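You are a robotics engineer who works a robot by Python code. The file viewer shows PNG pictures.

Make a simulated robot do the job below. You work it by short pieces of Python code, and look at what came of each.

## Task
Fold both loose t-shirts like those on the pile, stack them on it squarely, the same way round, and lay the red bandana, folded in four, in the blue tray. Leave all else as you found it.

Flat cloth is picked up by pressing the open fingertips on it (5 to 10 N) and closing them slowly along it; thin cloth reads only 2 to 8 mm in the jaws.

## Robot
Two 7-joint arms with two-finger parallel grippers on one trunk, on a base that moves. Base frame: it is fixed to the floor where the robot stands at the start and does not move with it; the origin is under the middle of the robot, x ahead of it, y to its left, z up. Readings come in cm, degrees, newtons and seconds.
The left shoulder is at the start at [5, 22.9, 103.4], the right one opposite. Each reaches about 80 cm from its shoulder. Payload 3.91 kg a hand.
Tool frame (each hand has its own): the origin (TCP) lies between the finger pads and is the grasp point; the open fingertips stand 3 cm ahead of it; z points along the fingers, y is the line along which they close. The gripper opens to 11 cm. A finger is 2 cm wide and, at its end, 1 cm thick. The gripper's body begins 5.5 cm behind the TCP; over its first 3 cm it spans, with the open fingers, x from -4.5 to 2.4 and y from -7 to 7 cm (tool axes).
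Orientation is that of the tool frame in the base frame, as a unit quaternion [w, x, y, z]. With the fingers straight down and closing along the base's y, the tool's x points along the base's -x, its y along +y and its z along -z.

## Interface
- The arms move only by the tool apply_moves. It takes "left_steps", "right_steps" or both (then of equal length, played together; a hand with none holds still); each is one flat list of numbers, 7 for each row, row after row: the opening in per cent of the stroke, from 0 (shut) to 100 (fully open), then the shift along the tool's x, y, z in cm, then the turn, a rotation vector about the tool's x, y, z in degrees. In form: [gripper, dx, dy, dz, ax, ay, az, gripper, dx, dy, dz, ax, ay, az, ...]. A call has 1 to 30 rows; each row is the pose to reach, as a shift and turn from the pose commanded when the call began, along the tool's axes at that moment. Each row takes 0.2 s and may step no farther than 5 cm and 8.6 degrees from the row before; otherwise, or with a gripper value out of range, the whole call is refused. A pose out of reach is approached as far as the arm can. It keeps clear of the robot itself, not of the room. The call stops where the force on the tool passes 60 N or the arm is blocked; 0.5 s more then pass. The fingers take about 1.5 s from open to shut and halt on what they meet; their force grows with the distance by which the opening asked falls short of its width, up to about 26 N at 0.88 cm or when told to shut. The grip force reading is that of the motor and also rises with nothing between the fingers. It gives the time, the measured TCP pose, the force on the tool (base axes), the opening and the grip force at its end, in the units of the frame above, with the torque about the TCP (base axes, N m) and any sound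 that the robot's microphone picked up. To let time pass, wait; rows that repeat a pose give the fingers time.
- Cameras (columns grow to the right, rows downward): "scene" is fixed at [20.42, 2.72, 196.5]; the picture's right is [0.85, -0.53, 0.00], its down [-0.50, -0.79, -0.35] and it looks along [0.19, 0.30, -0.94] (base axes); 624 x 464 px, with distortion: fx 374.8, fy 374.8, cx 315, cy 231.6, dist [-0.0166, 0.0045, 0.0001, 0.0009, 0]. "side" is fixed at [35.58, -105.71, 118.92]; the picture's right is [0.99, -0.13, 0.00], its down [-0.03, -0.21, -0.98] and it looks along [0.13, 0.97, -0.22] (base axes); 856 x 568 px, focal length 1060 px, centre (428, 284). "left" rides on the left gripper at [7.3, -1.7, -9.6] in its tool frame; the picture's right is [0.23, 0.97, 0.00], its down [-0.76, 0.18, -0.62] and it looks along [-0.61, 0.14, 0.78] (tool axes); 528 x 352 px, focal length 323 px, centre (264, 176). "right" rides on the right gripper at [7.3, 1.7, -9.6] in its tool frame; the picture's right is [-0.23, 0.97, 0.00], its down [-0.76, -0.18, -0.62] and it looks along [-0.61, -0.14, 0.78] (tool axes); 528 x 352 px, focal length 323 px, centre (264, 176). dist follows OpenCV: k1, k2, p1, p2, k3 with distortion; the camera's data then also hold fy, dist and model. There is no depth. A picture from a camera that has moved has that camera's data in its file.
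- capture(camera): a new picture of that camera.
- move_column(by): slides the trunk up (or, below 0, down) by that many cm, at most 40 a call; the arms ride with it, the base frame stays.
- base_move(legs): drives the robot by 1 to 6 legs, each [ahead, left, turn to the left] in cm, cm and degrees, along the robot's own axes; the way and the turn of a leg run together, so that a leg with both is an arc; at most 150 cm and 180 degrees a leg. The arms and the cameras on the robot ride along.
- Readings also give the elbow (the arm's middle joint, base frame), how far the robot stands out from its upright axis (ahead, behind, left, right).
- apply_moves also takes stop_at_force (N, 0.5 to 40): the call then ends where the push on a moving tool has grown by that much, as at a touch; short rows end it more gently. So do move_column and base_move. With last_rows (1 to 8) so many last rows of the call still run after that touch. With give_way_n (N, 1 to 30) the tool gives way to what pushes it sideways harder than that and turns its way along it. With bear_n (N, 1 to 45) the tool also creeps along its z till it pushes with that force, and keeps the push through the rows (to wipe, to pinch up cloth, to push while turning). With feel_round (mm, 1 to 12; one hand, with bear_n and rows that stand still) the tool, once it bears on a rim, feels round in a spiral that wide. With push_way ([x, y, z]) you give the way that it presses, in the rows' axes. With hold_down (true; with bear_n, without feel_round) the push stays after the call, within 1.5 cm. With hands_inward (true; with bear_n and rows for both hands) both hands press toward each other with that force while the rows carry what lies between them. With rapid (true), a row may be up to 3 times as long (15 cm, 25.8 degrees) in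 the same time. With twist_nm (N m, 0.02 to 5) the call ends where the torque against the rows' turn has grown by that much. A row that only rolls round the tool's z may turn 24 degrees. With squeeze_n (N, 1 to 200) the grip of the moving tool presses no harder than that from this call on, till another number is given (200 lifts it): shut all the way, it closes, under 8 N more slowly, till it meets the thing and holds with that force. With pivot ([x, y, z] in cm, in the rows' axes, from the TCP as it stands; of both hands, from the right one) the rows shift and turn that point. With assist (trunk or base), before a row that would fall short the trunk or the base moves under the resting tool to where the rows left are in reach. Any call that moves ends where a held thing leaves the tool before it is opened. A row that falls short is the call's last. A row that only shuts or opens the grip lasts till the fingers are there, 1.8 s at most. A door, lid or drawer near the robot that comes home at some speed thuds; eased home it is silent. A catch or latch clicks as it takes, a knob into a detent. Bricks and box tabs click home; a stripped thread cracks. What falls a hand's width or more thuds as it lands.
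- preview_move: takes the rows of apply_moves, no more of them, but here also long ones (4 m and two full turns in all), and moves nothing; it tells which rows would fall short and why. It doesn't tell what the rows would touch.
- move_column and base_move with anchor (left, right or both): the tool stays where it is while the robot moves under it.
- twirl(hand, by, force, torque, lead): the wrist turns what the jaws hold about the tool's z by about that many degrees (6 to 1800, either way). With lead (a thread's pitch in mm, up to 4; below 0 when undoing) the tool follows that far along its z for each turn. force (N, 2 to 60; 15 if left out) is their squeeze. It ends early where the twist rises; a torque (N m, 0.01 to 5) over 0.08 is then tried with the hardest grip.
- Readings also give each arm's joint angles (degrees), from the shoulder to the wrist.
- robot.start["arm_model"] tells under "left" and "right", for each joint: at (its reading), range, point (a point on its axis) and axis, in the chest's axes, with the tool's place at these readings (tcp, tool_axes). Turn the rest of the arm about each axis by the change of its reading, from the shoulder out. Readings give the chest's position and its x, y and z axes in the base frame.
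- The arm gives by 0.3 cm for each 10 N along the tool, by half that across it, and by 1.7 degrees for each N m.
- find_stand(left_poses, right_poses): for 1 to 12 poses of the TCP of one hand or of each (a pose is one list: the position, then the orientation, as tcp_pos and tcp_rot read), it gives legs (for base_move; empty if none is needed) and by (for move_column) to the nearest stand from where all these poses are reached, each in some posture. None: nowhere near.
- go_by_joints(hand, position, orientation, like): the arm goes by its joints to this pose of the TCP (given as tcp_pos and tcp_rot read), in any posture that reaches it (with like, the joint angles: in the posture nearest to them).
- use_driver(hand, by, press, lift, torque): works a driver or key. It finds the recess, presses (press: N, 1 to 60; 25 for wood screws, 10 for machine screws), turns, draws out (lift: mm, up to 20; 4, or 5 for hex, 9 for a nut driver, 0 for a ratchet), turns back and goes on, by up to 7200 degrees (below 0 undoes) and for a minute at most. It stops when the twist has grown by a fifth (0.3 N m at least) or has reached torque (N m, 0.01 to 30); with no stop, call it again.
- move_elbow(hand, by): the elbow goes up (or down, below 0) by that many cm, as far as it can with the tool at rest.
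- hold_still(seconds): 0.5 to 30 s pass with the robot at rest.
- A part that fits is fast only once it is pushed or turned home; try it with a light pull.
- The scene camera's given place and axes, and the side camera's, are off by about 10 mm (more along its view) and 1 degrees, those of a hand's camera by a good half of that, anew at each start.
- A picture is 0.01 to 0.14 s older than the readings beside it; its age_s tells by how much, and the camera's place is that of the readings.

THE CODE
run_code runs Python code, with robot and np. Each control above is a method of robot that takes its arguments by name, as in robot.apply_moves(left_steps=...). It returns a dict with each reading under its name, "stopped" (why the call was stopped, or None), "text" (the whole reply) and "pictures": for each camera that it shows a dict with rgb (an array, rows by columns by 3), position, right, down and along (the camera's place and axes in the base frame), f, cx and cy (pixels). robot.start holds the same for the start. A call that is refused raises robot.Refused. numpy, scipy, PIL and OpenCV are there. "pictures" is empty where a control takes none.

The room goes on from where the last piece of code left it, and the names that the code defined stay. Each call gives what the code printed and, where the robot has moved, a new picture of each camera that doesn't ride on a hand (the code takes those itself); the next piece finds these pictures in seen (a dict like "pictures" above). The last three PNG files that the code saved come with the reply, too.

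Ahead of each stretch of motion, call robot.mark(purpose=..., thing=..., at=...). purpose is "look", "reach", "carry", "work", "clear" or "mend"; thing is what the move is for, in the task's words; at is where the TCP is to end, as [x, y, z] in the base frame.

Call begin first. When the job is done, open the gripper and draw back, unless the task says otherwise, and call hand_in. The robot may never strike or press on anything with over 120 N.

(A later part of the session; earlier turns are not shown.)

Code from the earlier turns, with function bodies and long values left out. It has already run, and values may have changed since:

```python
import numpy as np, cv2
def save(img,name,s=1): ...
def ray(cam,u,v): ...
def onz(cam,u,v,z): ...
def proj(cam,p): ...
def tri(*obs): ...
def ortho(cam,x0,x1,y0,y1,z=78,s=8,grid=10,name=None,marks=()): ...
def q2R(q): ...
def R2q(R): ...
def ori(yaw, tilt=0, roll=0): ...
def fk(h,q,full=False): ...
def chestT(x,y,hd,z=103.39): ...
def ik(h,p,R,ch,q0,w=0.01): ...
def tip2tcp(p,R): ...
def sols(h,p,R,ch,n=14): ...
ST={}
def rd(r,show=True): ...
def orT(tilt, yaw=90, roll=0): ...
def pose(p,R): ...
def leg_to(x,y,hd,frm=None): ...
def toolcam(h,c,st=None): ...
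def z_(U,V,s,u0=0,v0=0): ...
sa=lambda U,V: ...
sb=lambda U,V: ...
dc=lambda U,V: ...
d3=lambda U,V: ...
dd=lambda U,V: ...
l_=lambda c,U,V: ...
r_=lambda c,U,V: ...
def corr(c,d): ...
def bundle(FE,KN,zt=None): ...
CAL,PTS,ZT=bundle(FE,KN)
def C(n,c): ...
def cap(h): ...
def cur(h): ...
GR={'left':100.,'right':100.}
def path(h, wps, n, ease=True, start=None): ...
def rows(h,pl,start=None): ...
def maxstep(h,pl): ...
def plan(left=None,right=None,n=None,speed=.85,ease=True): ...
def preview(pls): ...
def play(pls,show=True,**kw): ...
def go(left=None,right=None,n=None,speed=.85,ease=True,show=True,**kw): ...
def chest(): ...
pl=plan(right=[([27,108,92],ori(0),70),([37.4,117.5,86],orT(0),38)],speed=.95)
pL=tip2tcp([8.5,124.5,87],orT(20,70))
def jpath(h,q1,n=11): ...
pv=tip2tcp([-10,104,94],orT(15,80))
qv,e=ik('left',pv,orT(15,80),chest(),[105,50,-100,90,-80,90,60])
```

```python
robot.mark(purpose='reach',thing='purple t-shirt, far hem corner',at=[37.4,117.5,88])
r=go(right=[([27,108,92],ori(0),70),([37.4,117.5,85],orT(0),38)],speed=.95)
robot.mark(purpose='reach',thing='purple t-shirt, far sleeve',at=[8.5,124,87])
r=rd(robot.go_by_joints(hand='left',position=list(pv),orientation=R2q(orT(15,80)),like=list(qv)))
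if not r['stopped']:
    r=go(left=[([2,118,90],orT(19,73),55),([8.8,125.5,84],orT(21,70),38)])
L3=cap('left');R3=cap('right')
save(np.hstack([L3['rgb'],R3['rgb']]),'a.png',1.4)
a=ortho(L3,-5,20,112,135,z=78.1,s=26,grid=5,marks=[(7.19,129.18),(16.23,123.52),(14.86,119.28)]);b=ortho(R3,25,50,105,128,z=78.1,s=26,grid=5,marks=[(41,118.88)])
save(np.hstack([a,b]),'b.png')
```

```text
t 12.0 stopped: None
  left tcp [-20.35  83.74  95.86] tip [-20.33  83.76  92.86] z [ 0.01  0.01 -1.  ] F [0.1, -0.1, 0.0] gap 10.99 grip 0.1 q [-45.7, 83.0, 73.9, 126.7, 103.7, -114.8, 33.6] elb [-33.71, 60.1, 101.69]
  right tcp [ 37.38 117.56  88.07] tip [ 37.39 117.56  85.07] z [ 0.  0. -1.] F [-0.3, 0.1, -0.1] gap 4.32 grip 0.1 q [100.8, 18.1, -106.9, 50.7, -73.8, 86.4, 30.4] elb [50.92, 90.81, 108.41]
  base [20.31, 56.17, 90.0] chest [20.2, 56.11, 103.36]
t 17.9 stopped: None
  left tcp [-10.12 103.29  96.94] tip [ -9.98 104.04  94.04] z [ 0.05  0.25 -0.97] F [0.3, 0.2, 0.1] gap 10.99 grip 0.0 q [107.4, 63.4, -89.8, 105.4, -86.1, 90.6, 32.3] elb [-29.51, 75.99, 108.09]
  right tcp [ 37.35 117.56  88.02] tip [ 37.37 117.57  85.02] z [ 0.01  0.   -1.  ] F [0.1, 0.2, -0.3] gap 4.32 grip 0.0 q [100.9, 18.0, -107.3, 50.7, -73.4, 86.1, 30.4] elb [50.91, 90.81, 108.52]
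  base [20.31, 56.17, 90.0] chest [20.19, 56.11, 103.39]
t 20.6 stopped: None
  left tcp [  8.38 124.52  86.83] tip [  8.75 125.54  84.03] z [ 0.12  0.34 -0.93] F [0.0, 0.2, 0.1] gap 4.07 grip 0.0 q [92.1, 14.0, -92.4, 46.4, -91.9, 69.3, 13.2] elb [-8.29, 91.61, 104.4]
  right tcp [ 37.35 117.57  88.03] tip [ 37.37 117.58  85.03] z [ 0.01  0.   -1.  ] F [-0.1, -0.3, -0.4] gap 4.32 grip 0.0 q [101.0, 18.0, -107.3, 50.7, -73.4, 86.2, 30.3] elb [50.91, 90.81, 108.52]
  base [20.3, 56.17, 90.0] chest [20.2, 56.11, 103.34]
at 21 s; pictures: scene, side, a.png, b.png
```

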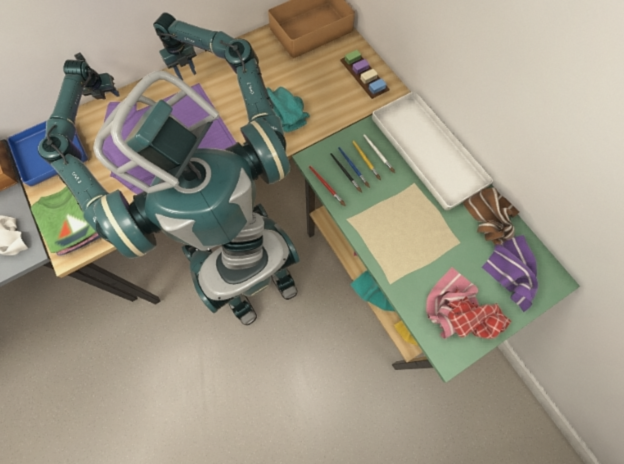

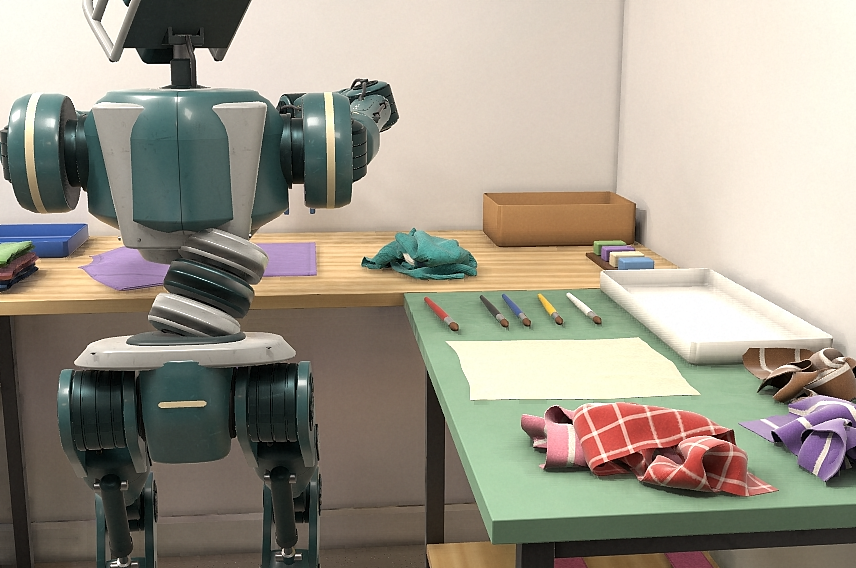

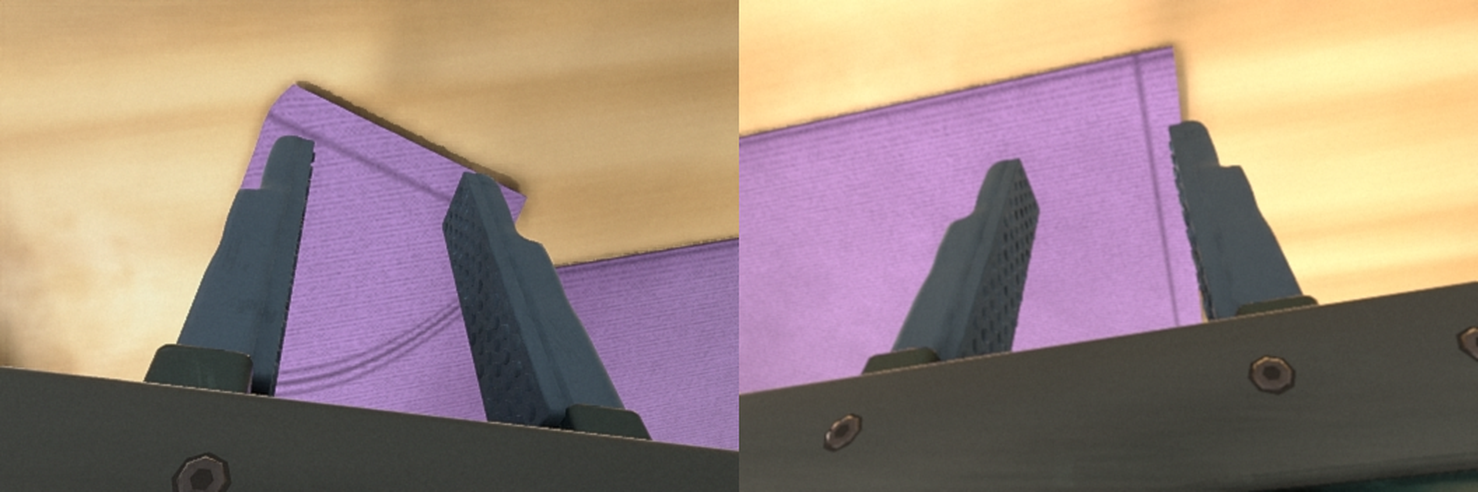

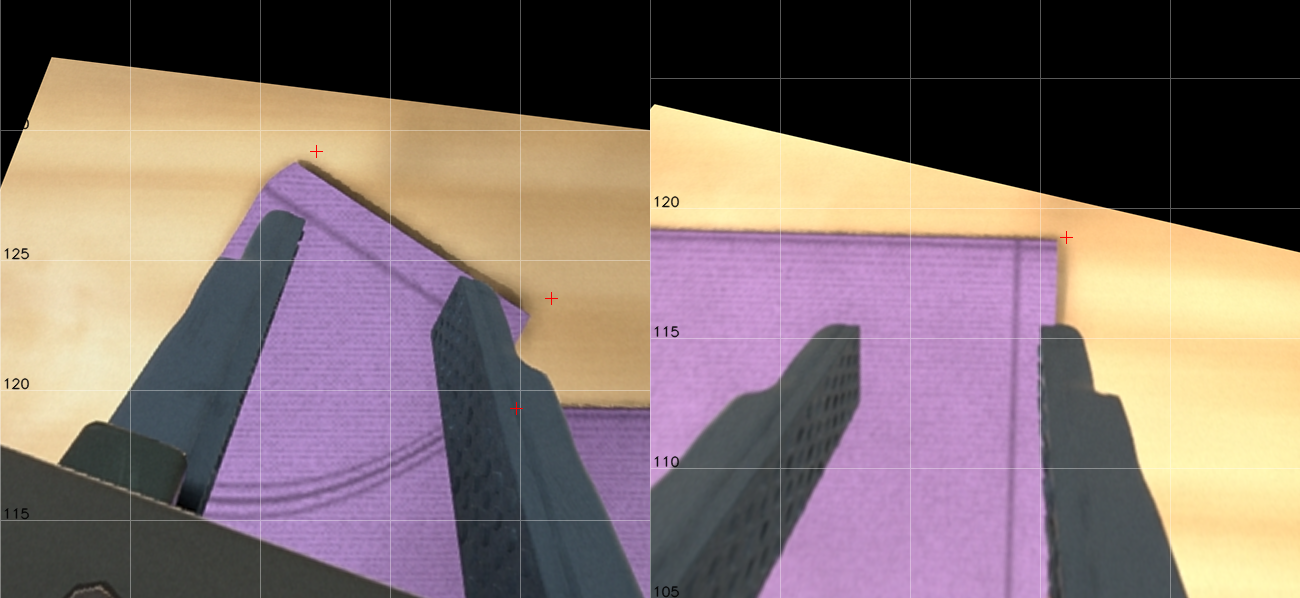

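```python
r=go(left=[([8.4,125.7,79.3],orT(21,70),38)],right=[([37.2,117.6,79.0],orT(0),38)],n=6,show=False)
def still(hs,g,**kw):
    g=list(g)
    r=robot.apply_moves(**{h+'_steps':[x for a in g for x in (float(a),0,0,0,0,0,0)] for h in hs},**kw)
    for h in hs: GR[h]=float(g[-1])
    return rd(r)
r=still(['left','right'],[38]*4,bear_n=7)
print(r['text'])
def both(name='a.png',s=1.4):
    a,b=cap('left'),cap('right');save(np.hstack([a['rgb'],b['rgb']]),name,s);return a,b
L4,R4=both()
```

```text
t 23.1 stopped: None
  left tcp [  8.08 125.01  81.61] tip [  8.45 126.04  78.82] z [ 0.12  0.34 -0.93] F [-0.4, -1.5, 6.1] gap 4.07 grip 0.1 q [87.0, 12.6, -93.3, 42.7, -93.3, 64.3, 11.4] elb [-7.49, 91.72, 101.71]
  right tcp [ 37.19 117.59  81.52] tip [ 37.18 117.6   78.52] z [-0.  0. -1.] F [0.1, -0.2, 5.8] gap 4.21 grip 0.1 q [94.6, 17.7, -108.3, 50.3, -75.5, 79.8, 30.9] elb [50.71, 91.19, 105.2]
  base [20.3, 56.17, 90.0] chest [20.2, 55.98, 103.36]
time: 23.1
left_tcp_pos: [8.08, 125.01, 81.61]
left_tcp_rot: [-0.107, 0.804, 0.564, 0.151]
left_wrist_force: [-0.4, -1.5, 6.1]
left_mean force: [0.02, -0.31, 1.91]
left_moment: [0.01, 0.16, 0.05]
left_finger_gap: 4.07
left_grasp_force: 0.1
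left_joint angles: [87.0, 12.6, -93.3, 42.7, -93.3, 64.3, 11.4]
left_elbow: [-7.49, 91.72, 101.71]
right_tcp_pos: [37.19, 117.59, 81.52]
right_tcp_rot: [-0.002, 0.709, 0.705, 0.0]
right_wrist_force: [0.1, -0.2, 5.8]
right_mean force: [0.01, 0.14, 2.44]
right_moment: [-0.02, -0.03, 0.0]
right_finger_gap: 4.21
right_grasp_force: 0.1
right_joint angles: [94.6, 17.7, -108.3, 50.3, -75.5, 79.8, 30.9]
right_elbow: [50.71, 91.19, 105.2]
left joints allow a turn about the tool's z of: [180.0, -160.0]
right joints allow a turn about the tool's z of: [140.0, -200.0]
trunk travel left (down, up): [-25.4, 24.9]
robot x, y, heading: [20.3, 56.17, 90.0]
stands out: [74.0, 30.0, 34.0, 38.0]
chest position: [20.2, 55.98, 103.36]
chest axes: [[-0.001, 1.0, 0.0014], [-1.0, -0.001, -0.0001], [-0.0001, -0.0014, 1.0]]
at 24 s; pictures: scene, side, a.png
```

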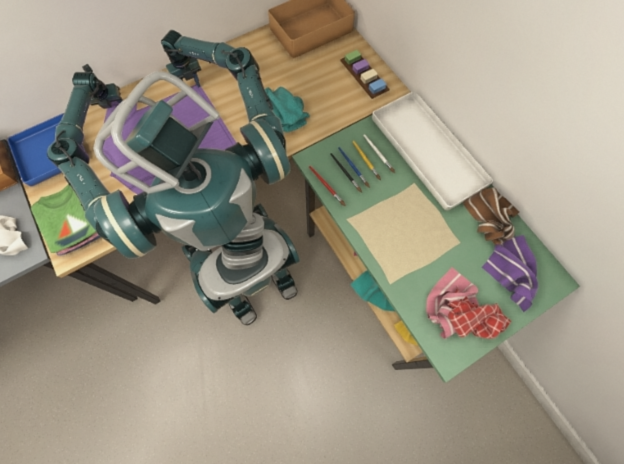

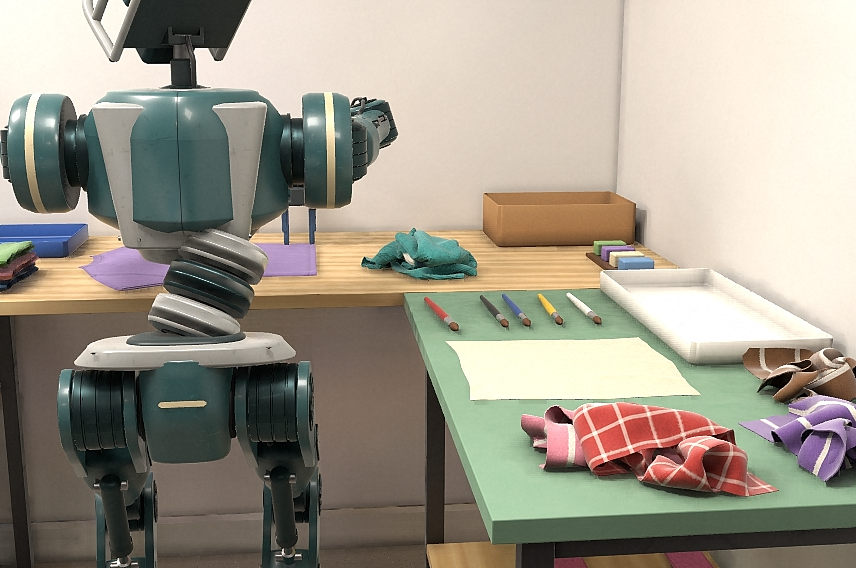

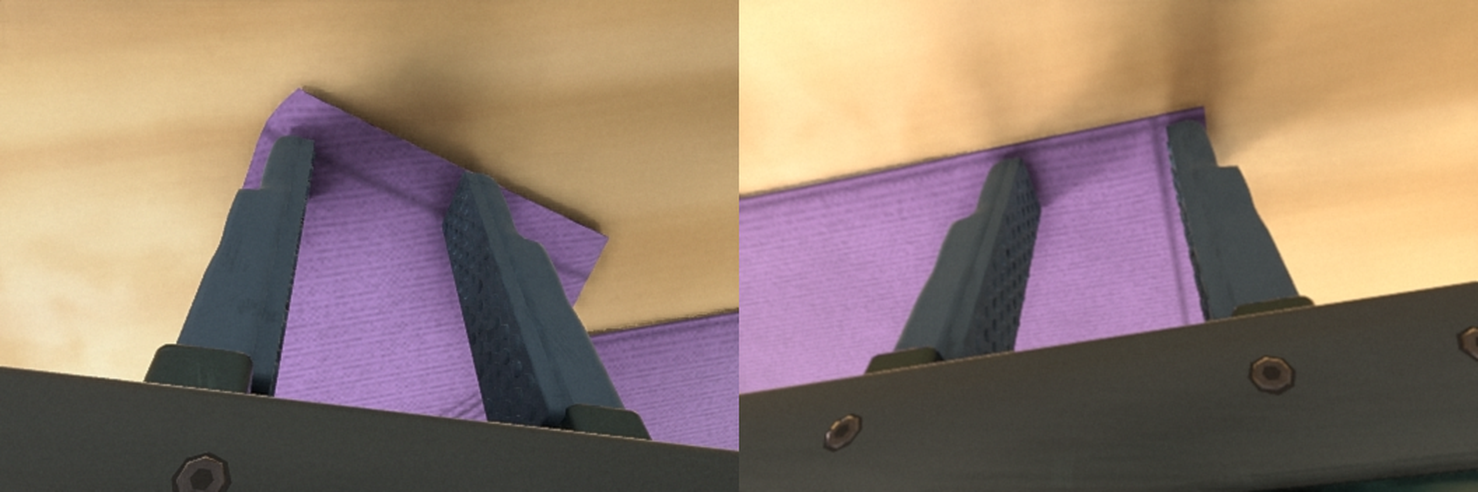

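```python
r=still(['left','right'],[32,26,20,14,8,0,0],bear_n=7)
L5,R5=both()
save(cap('side')['rgb'][190:300,230:350],'b.png',7)
```

```text
t 34.7 stopped: None
  left tcp [  8.2  125.08  81.57] tip [  8.57 126.11  78.78] z [ 0.12  0.34 -0.93] F [0.7, -1.5, 6.7] gap 0.39 grip 19.3 q [87.0, 12.0, -93.2, 41.8, -93.1, 64.4, 10.6] elb [-7.2, 91.81, 101.6]
  right tcp [ 37.22 117.55  81.53] tip [ 37.2  117.55  78.53] z [-0.01 -0.   -1.  ] F [0.2, 0.1, 7.5] gap 0.64 grip 3.6 q [94.5, 17.8, -108.1, 50.2, -75.4, 80.0, 30.9] elb [50.68, 91.21, 105.09]
  base [20.31, 56.17, 89.9] chest [20.2, 55.97, 103.34]
at 36 s; pictures: scene, side, a.png, b.png
```

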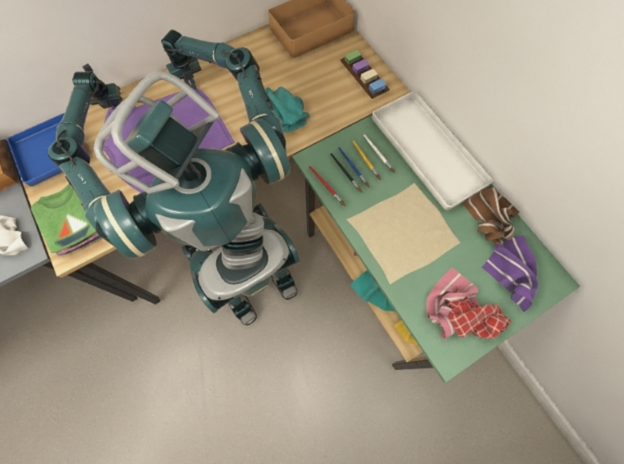

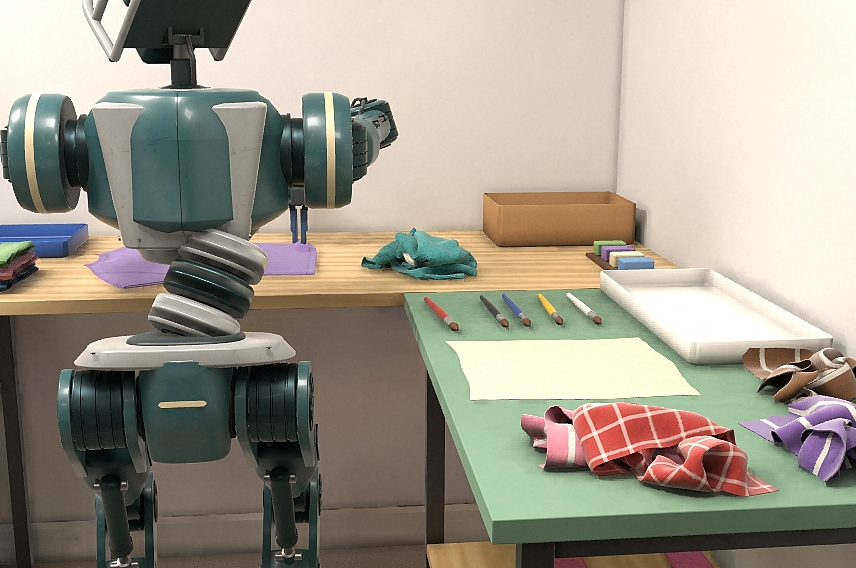

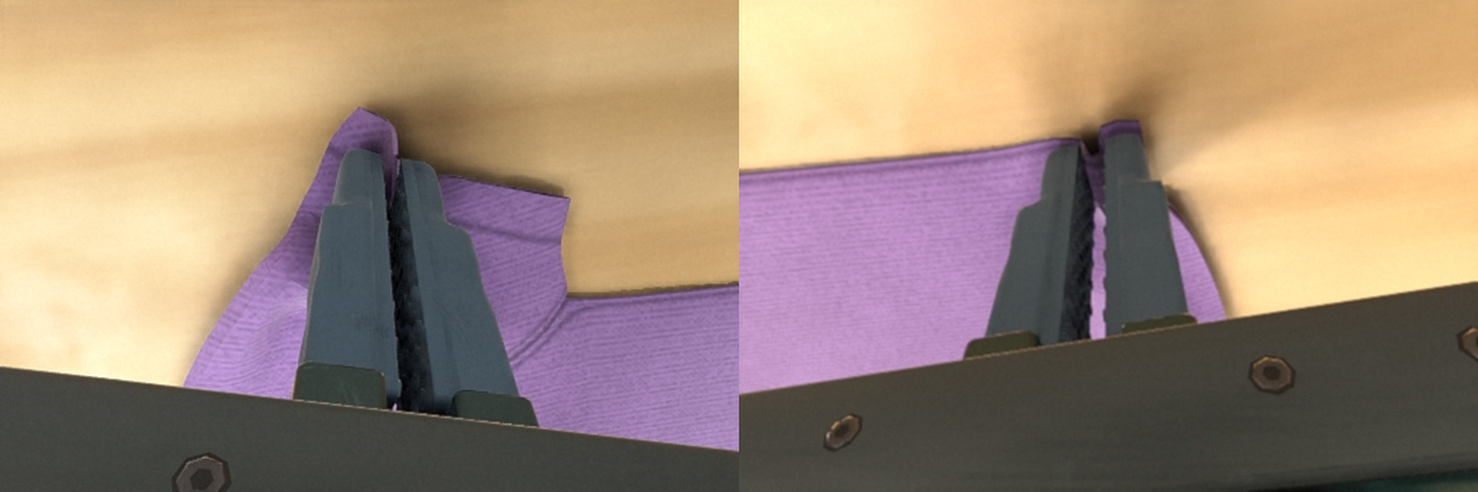

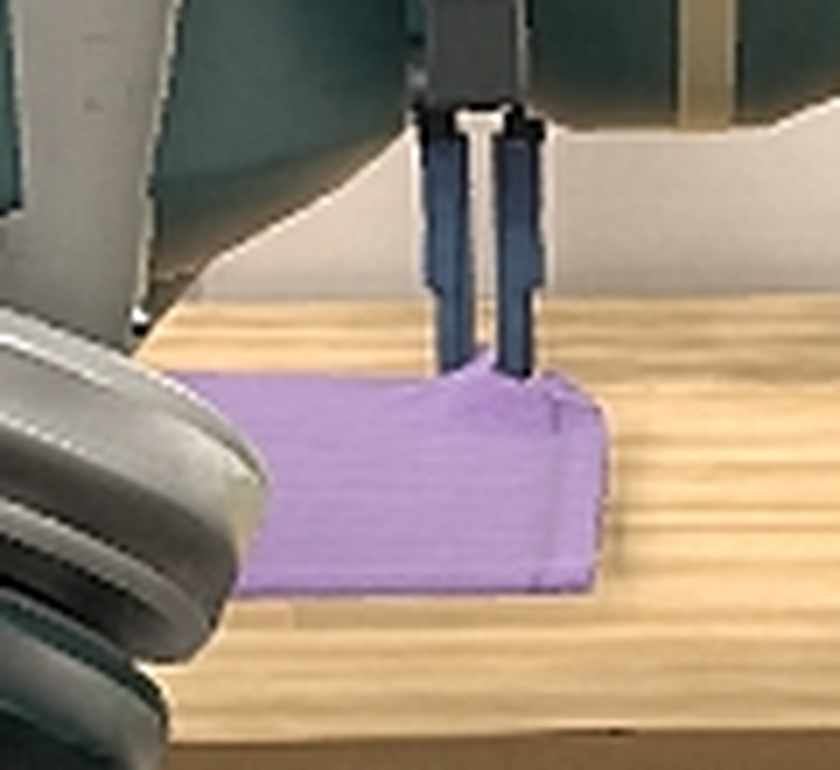

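```python
r=robot.capture(camera='scene');print(r['text'])
S5=C('scene',r['pictures']['scene']);D5=cap('side')
a=ortho(S5,-12,50,70,135,z=78.3,s=11,grid=5,marks=[PTS[k] for k in('hemN','hemF','colN','colF','slvN','slvN2')])
b=ortho(D5,-12,50,70,135,z=78.1,s=11,grid=5,marks=[PTS[k] for k in('hemN','hemF','colN','colF','slvN','slvN2')])
save(np.hstack([a,b]),'a.png')
```

```text
taken
at 36 s; pictures: a.png
```

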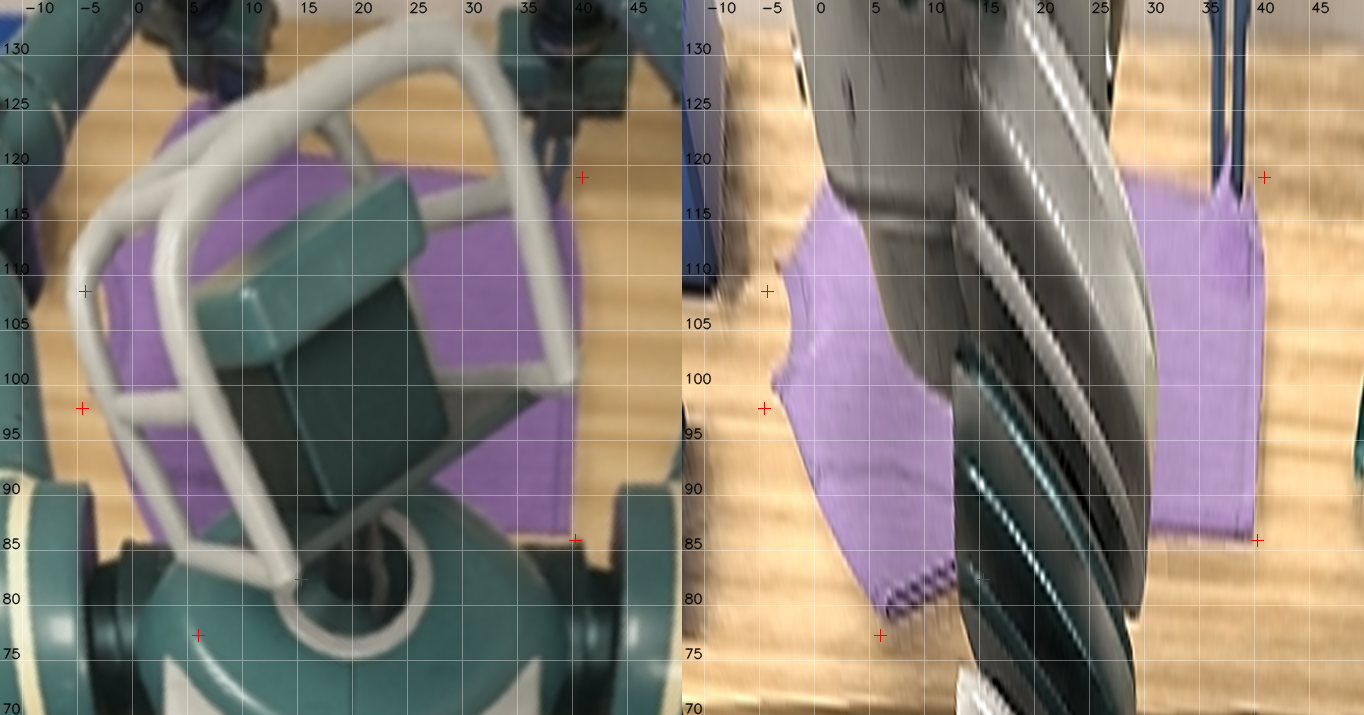

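```python
robot.mark(purpose='work',thing='purple t-shirt, fold far side in',at=[9.5,113,91])
wl=[([9.0,124.2,82.5],orT(26,74),0,.3),([9.5,120,86.8],orT(33,80),0,.65),([9.8,114,88.8],orT(40,86),0,1)]
wr=[([37,116.8,80.6],orT(10),0,.3),([36.6,115,82.6],orT(22),0,.65),([36.4,112.4,83.6],orT(35),0,1)]
r=go(wl,wr,n=12)
L6,R6=both()
save(cap('side')['rgb'][180:310,60:350],'b.png',4.5)
```

```text
t 38.7 stopped: None
  left tcp [  9.61 112.13  90.66] tip [  9.75 114.04  88.35] z [ 0.05  0.64 -0.77] F [0.1, 0.0, -0.4] gap 0.37 grip 19.2 q [99.0, 34.3, -97.7, 104.2, -121.0, 70.9, 72.9] elb [-18.49, 87.5, 107.33]
  right tcp [ 36.29 110.72  85.61] tip [ 36.29 112.43  83.15] z [-0.    0.57 -0.82] F [-0.1, -0.2, 0.6] gap 0.37 grip 26.0 q [108.3, 38.6, -117.1, 107.3, -116.7, 59.8, 78.9] elb [61.0, 85.5, 110.5]
  base [20.3, 56.17, 90.0] chest [20.21, 56.1, 103.41]
at 39 s; pictures: scene, side, a.png, b.png
```

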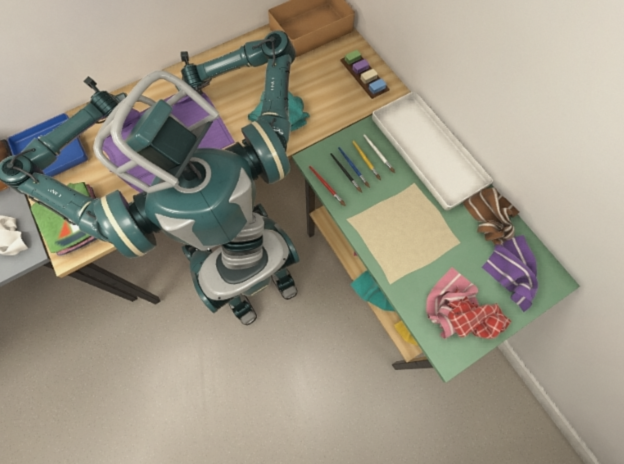

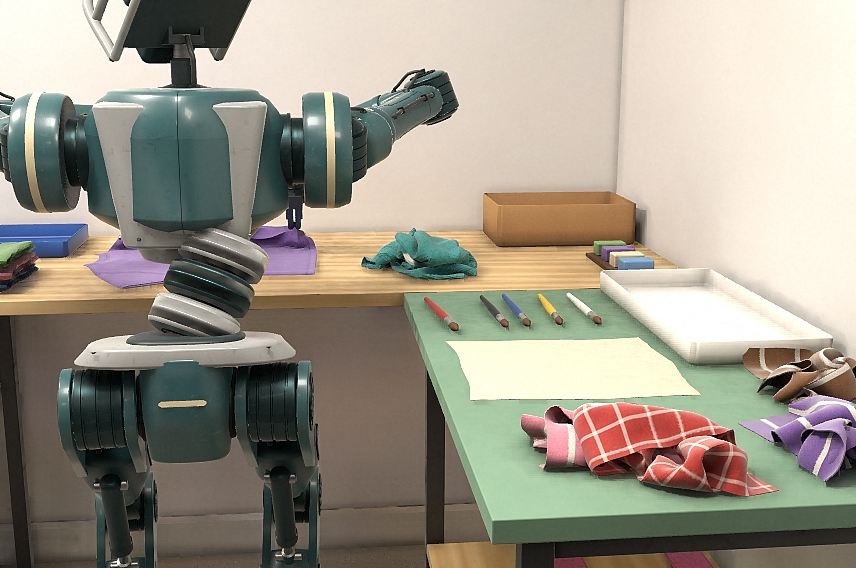

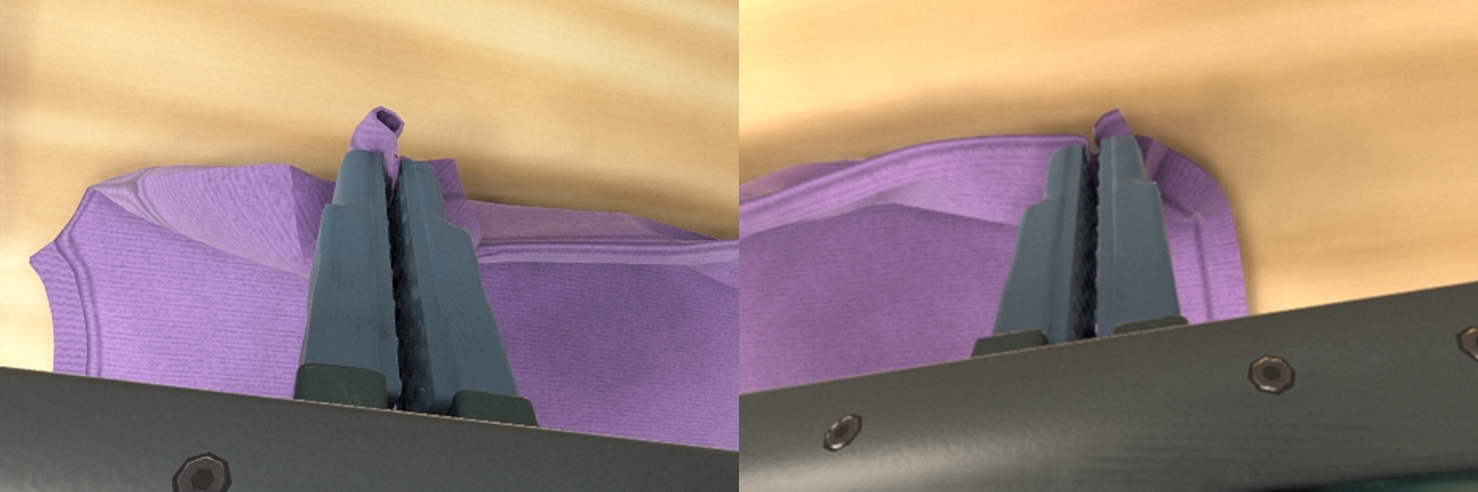

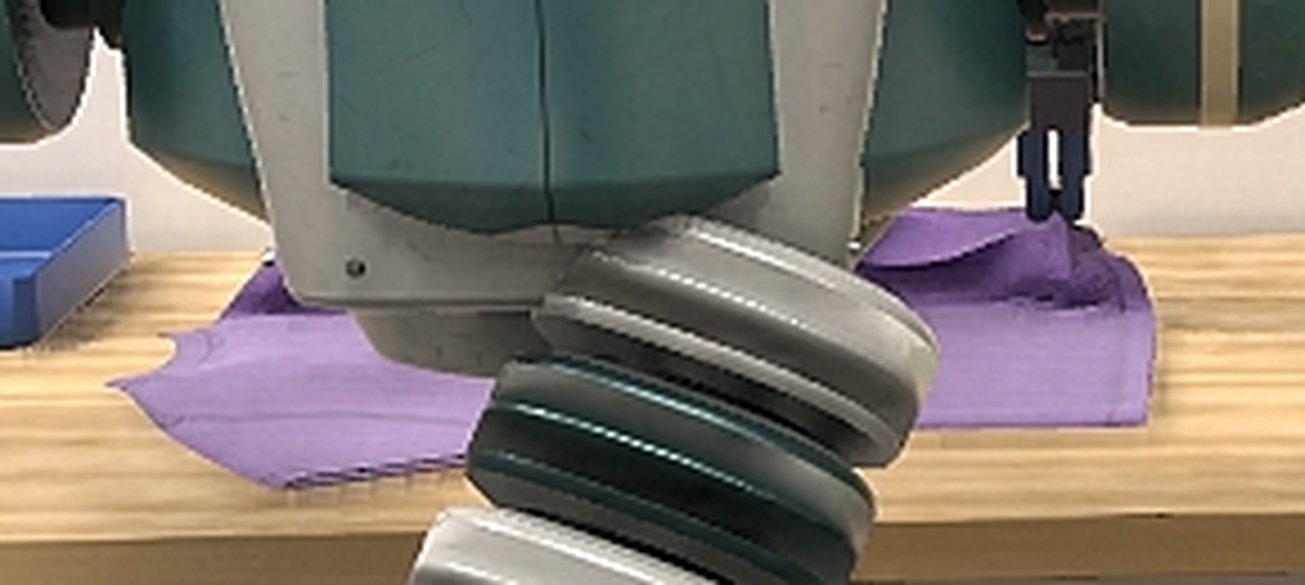

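```python
robot.mark(purpose='work',thing='purple t-shirt, fold far side in',at=[9.3,99,83])
wl=[([9.7,108,87.2],orT(46,88),0,.35),([9.5,103.5,84],orT(52,88),0,.7),([9.3,101.5,81.3],orT(56,88),0,1)]
wr=[([36.5,109.8,83.1],orT(46),0,.35),([36.7,107.8,82.0],orT(56),0,.7),([36.9,107,81],orT(62),0,1)]
pl=plan(wl,wr,n=11);r=preview(pl)
if 'every row' in r['text']:
    r=play(pl)
    L7,R7=both()
    a=ortho(L7,-8,22,92,122,z=79,s=22,grid=5);b=ortho(R7,20,50,92,122,z=79,s=22,grid=5)
    save(np.hstack([a,b]),'b.png')
    save(cap('side')['rgb'][180:310,60:350],'c.png',4.5)
```

```text
11 rows; right hand would fall short: row 10, 11 (row 10: joint 3, 5 at its end (1 is at the shoulder); short by 0.5 cm and 2.0 degrees; another posture of the arm reaches the last pose; with assist the robot looks for a place from which the rows are in reach)
at 39 s; pictures: scene, side
```

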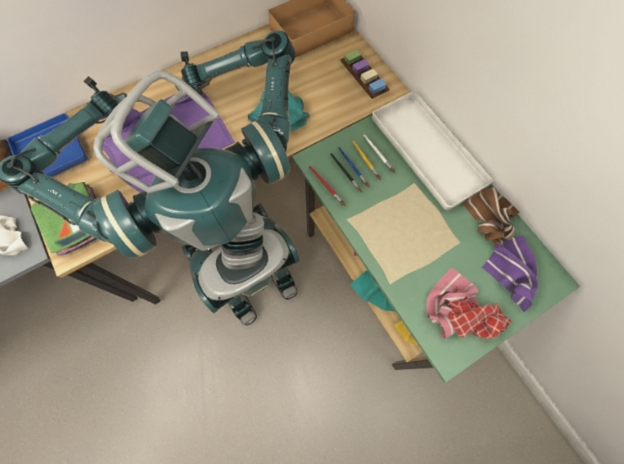

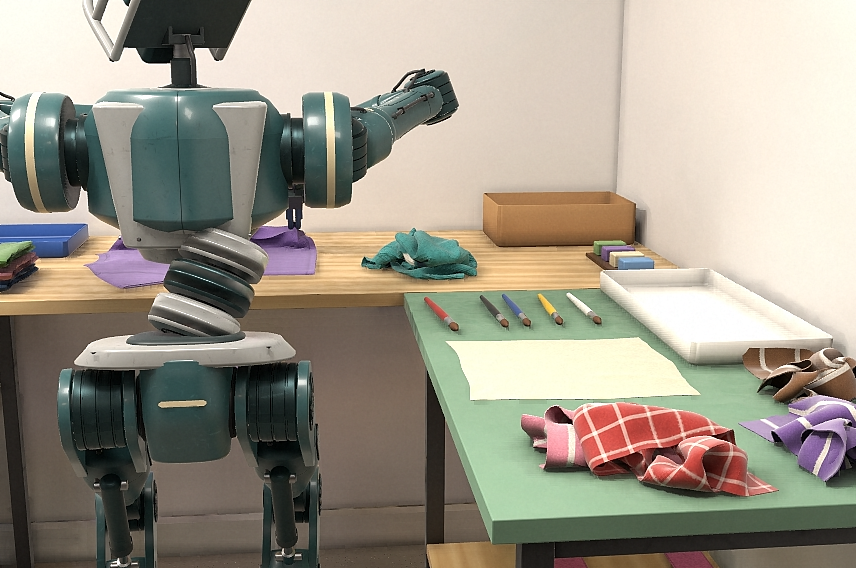

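```python
wr=[([36.5,109.8,83.1],orT(44,92),0,.35),([36.7,107.8,82.0],orT(51,94),0,.7),([36.9,107,81],orT(56,96),0,1)]
pl=plan(wl,wr,n=11);r=preview(pl)
if 'every row' in r['text']:
    r=play(pl)
    L7,R7=both()
    a=ortho(L7,-8,22,92,122,z=79,s=22,grid=5);b=ortho(R7,20,50,92,122,z=79,s=22,grid=5)
    save(np.hstack([a,b]),'b.png')
    save(cap('side')['rgb'][180:310,60:350],'c.png',4.5)
```

```text
11 rows; every row is in reach
t 42.1 stopped: None
  left tcp [ 9.24 99.07 82.95] tip [  9.31 101.56  81.28] z [ 0.02  0.83 -0.56] F [0.4, -0.1, -0.1] gap 0.37 grip 19.0 q [87.7, 36.9, -112.0, 135.1, -163.3, 89.2, 107.2] elb [-19.79, 86.92, 101.91]
  right tcp [ 37.17 104.48  82.74] tip [ 36.91 106.95  81.06] z [-0.09  0.82 -0.56] F [0.3, 0.1, 1.6] gap 0.37 grip 25.9 q [97.2, 49.8, -121.0, 129.1, -164.6, 65.4, 101.7] elb [65.7, 82.4, 105.31]
  base [20.31, 56.17, 90.0] chest [20.2, 56.1, 103.63]
at 42 s; pictures: scene, side, a.png, b.png, c.png
```

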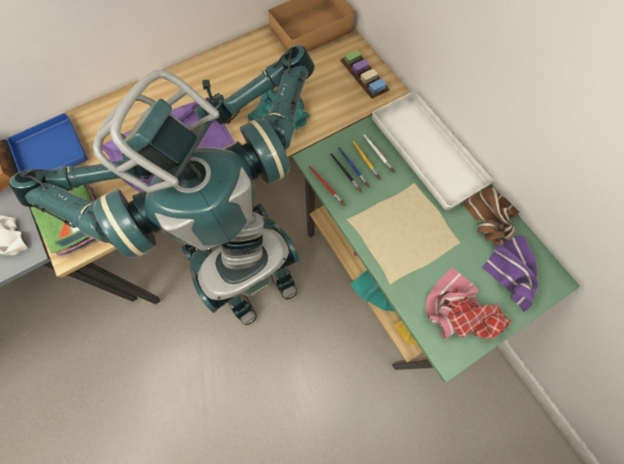

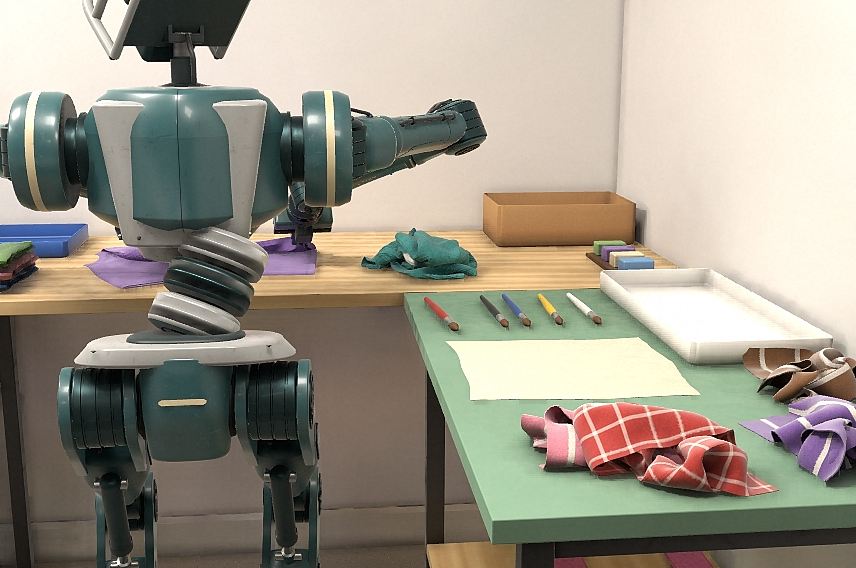

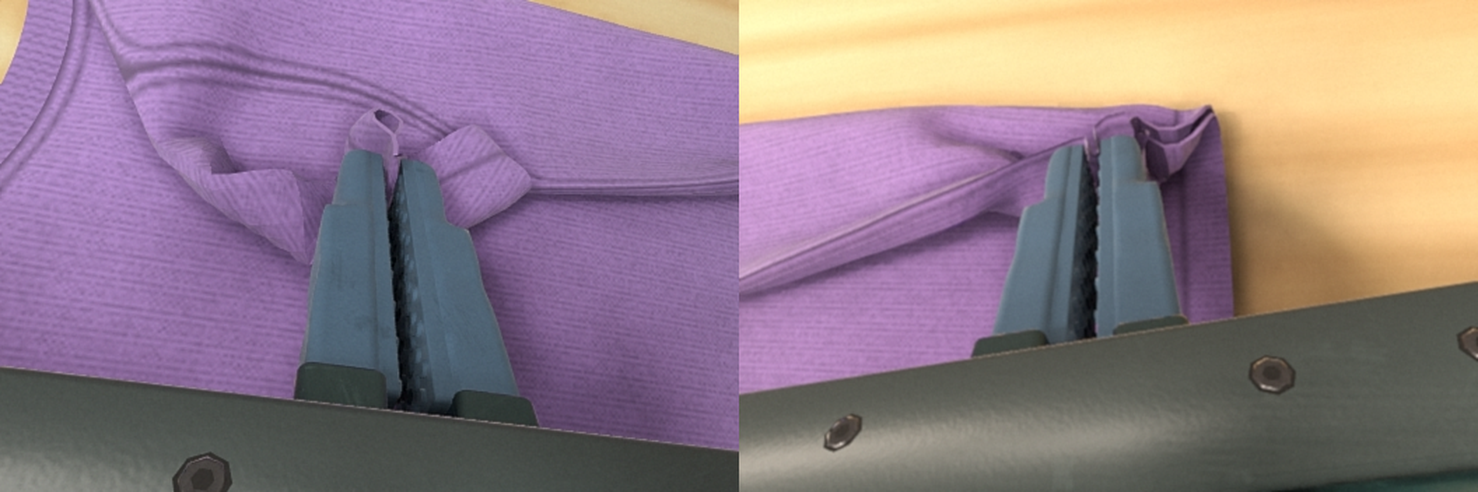

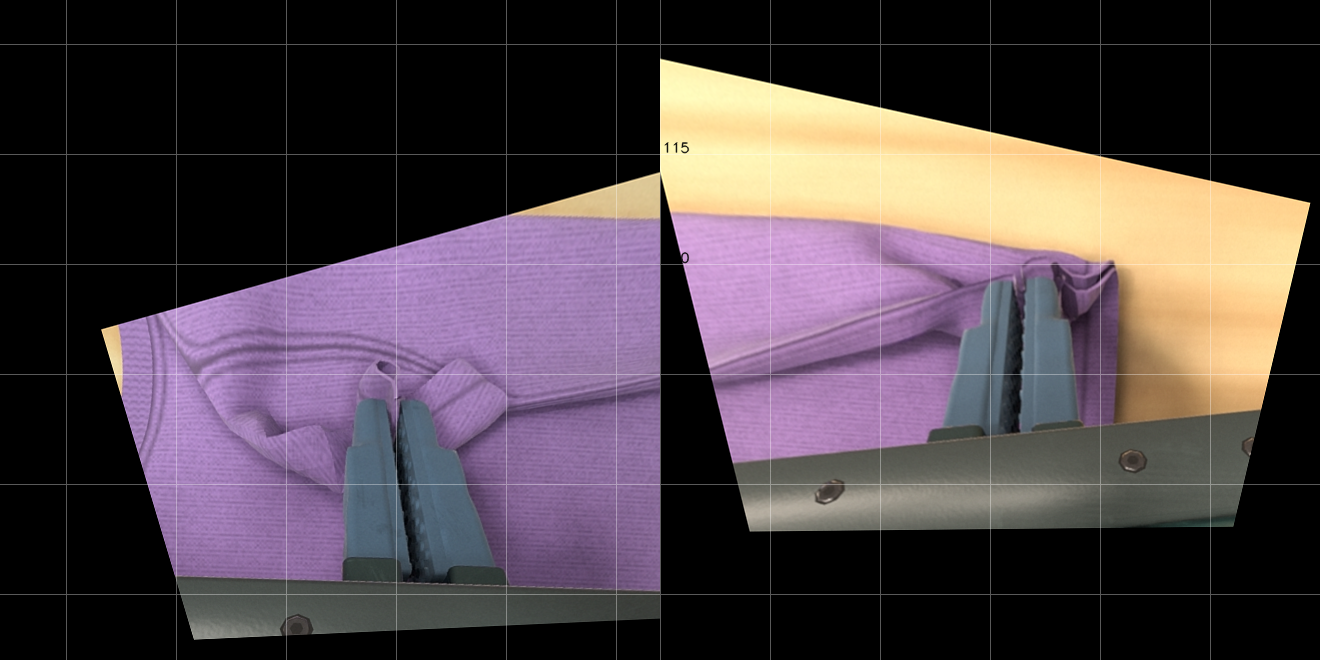

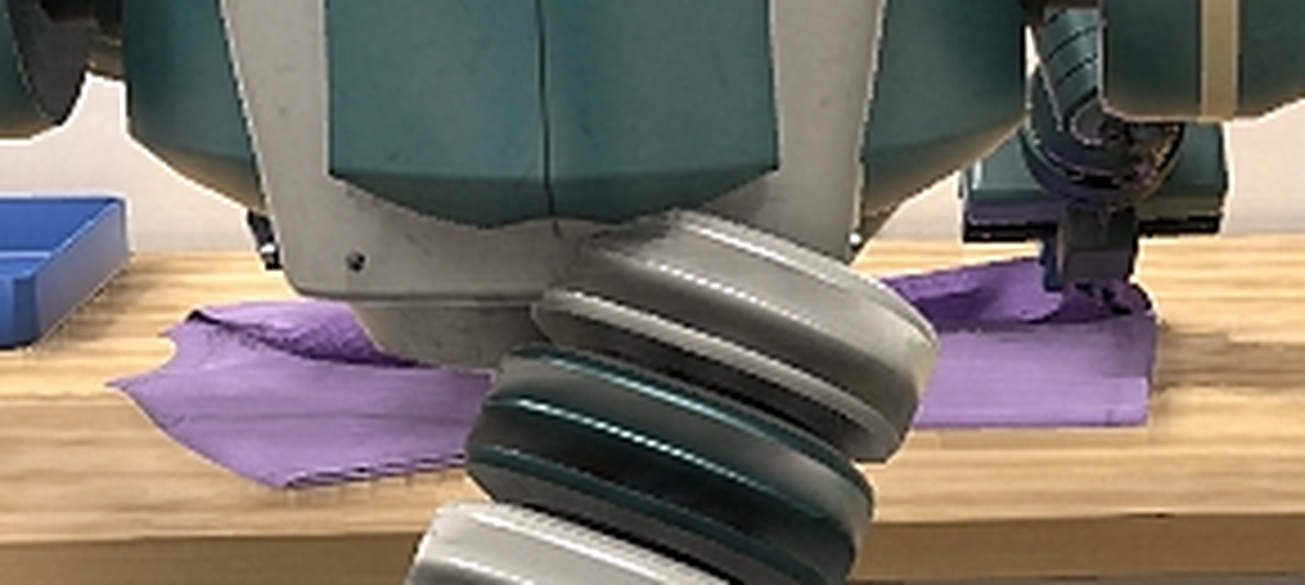

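```python
robot.mark(purpose='clear',thing='purple t-shirt',at=[9,99,93])
wl=[([9.3,101.3,81.3],orT(56,88),30,.25),([9.3,99,83],orT(50,88),38,.5),([9,101,91],orT(35,88),38,1)]
wr=[([36.9,106.7,81],orT(56,96),30,.25),([36.9,104.3,82.7],orT(50,95),38,.5),([37,103,91],orT(35,92),38,1)]
r=go(wl,wr,n=14)
L8,R8=both()
a=ortho(L8,-10,25,85,122,z=79,s=19,grid=5);b=ortho(R8,17,52,85,122,z=79,s=19,grid=5)
save(np.hstack([a,b]),'b.png')
save(cap('side')['rgb'][180:310,60:350],'c.png',4.5)
```

```text
t 45.3 stopped: None
  left tcp [ 8.97 99.26 93.44] tip [  9.05 100.99  90.99] z [ 0.03  0.58 -0.82] F [0.2, 0.1, -0.4] gap 4.19 grip 0.2 q [103.5, 40.7, -91.9, 128.8, -112.8, 86.5, 87.3] elb [-21.39, 85.2, 109.08]
  right tcp [ 37.1  101.19  93.38] tip [ 37.04 102.92  90.93] z [-0.02  0.58 -0.82] F [0.4, -0.2, 0.9] gap 4.14 grip 0.0 q [118.8, 49.7, -110.1, 128.4, -109.4, 72.3, 80.7] elb [65.51, 80.3, 113.08]
  base [20.3, 56.17, 90.0] chest [20.2, 56.11, 103.38]
at 45 s; pictures: scene, side, a.png, b.png, c.png
```

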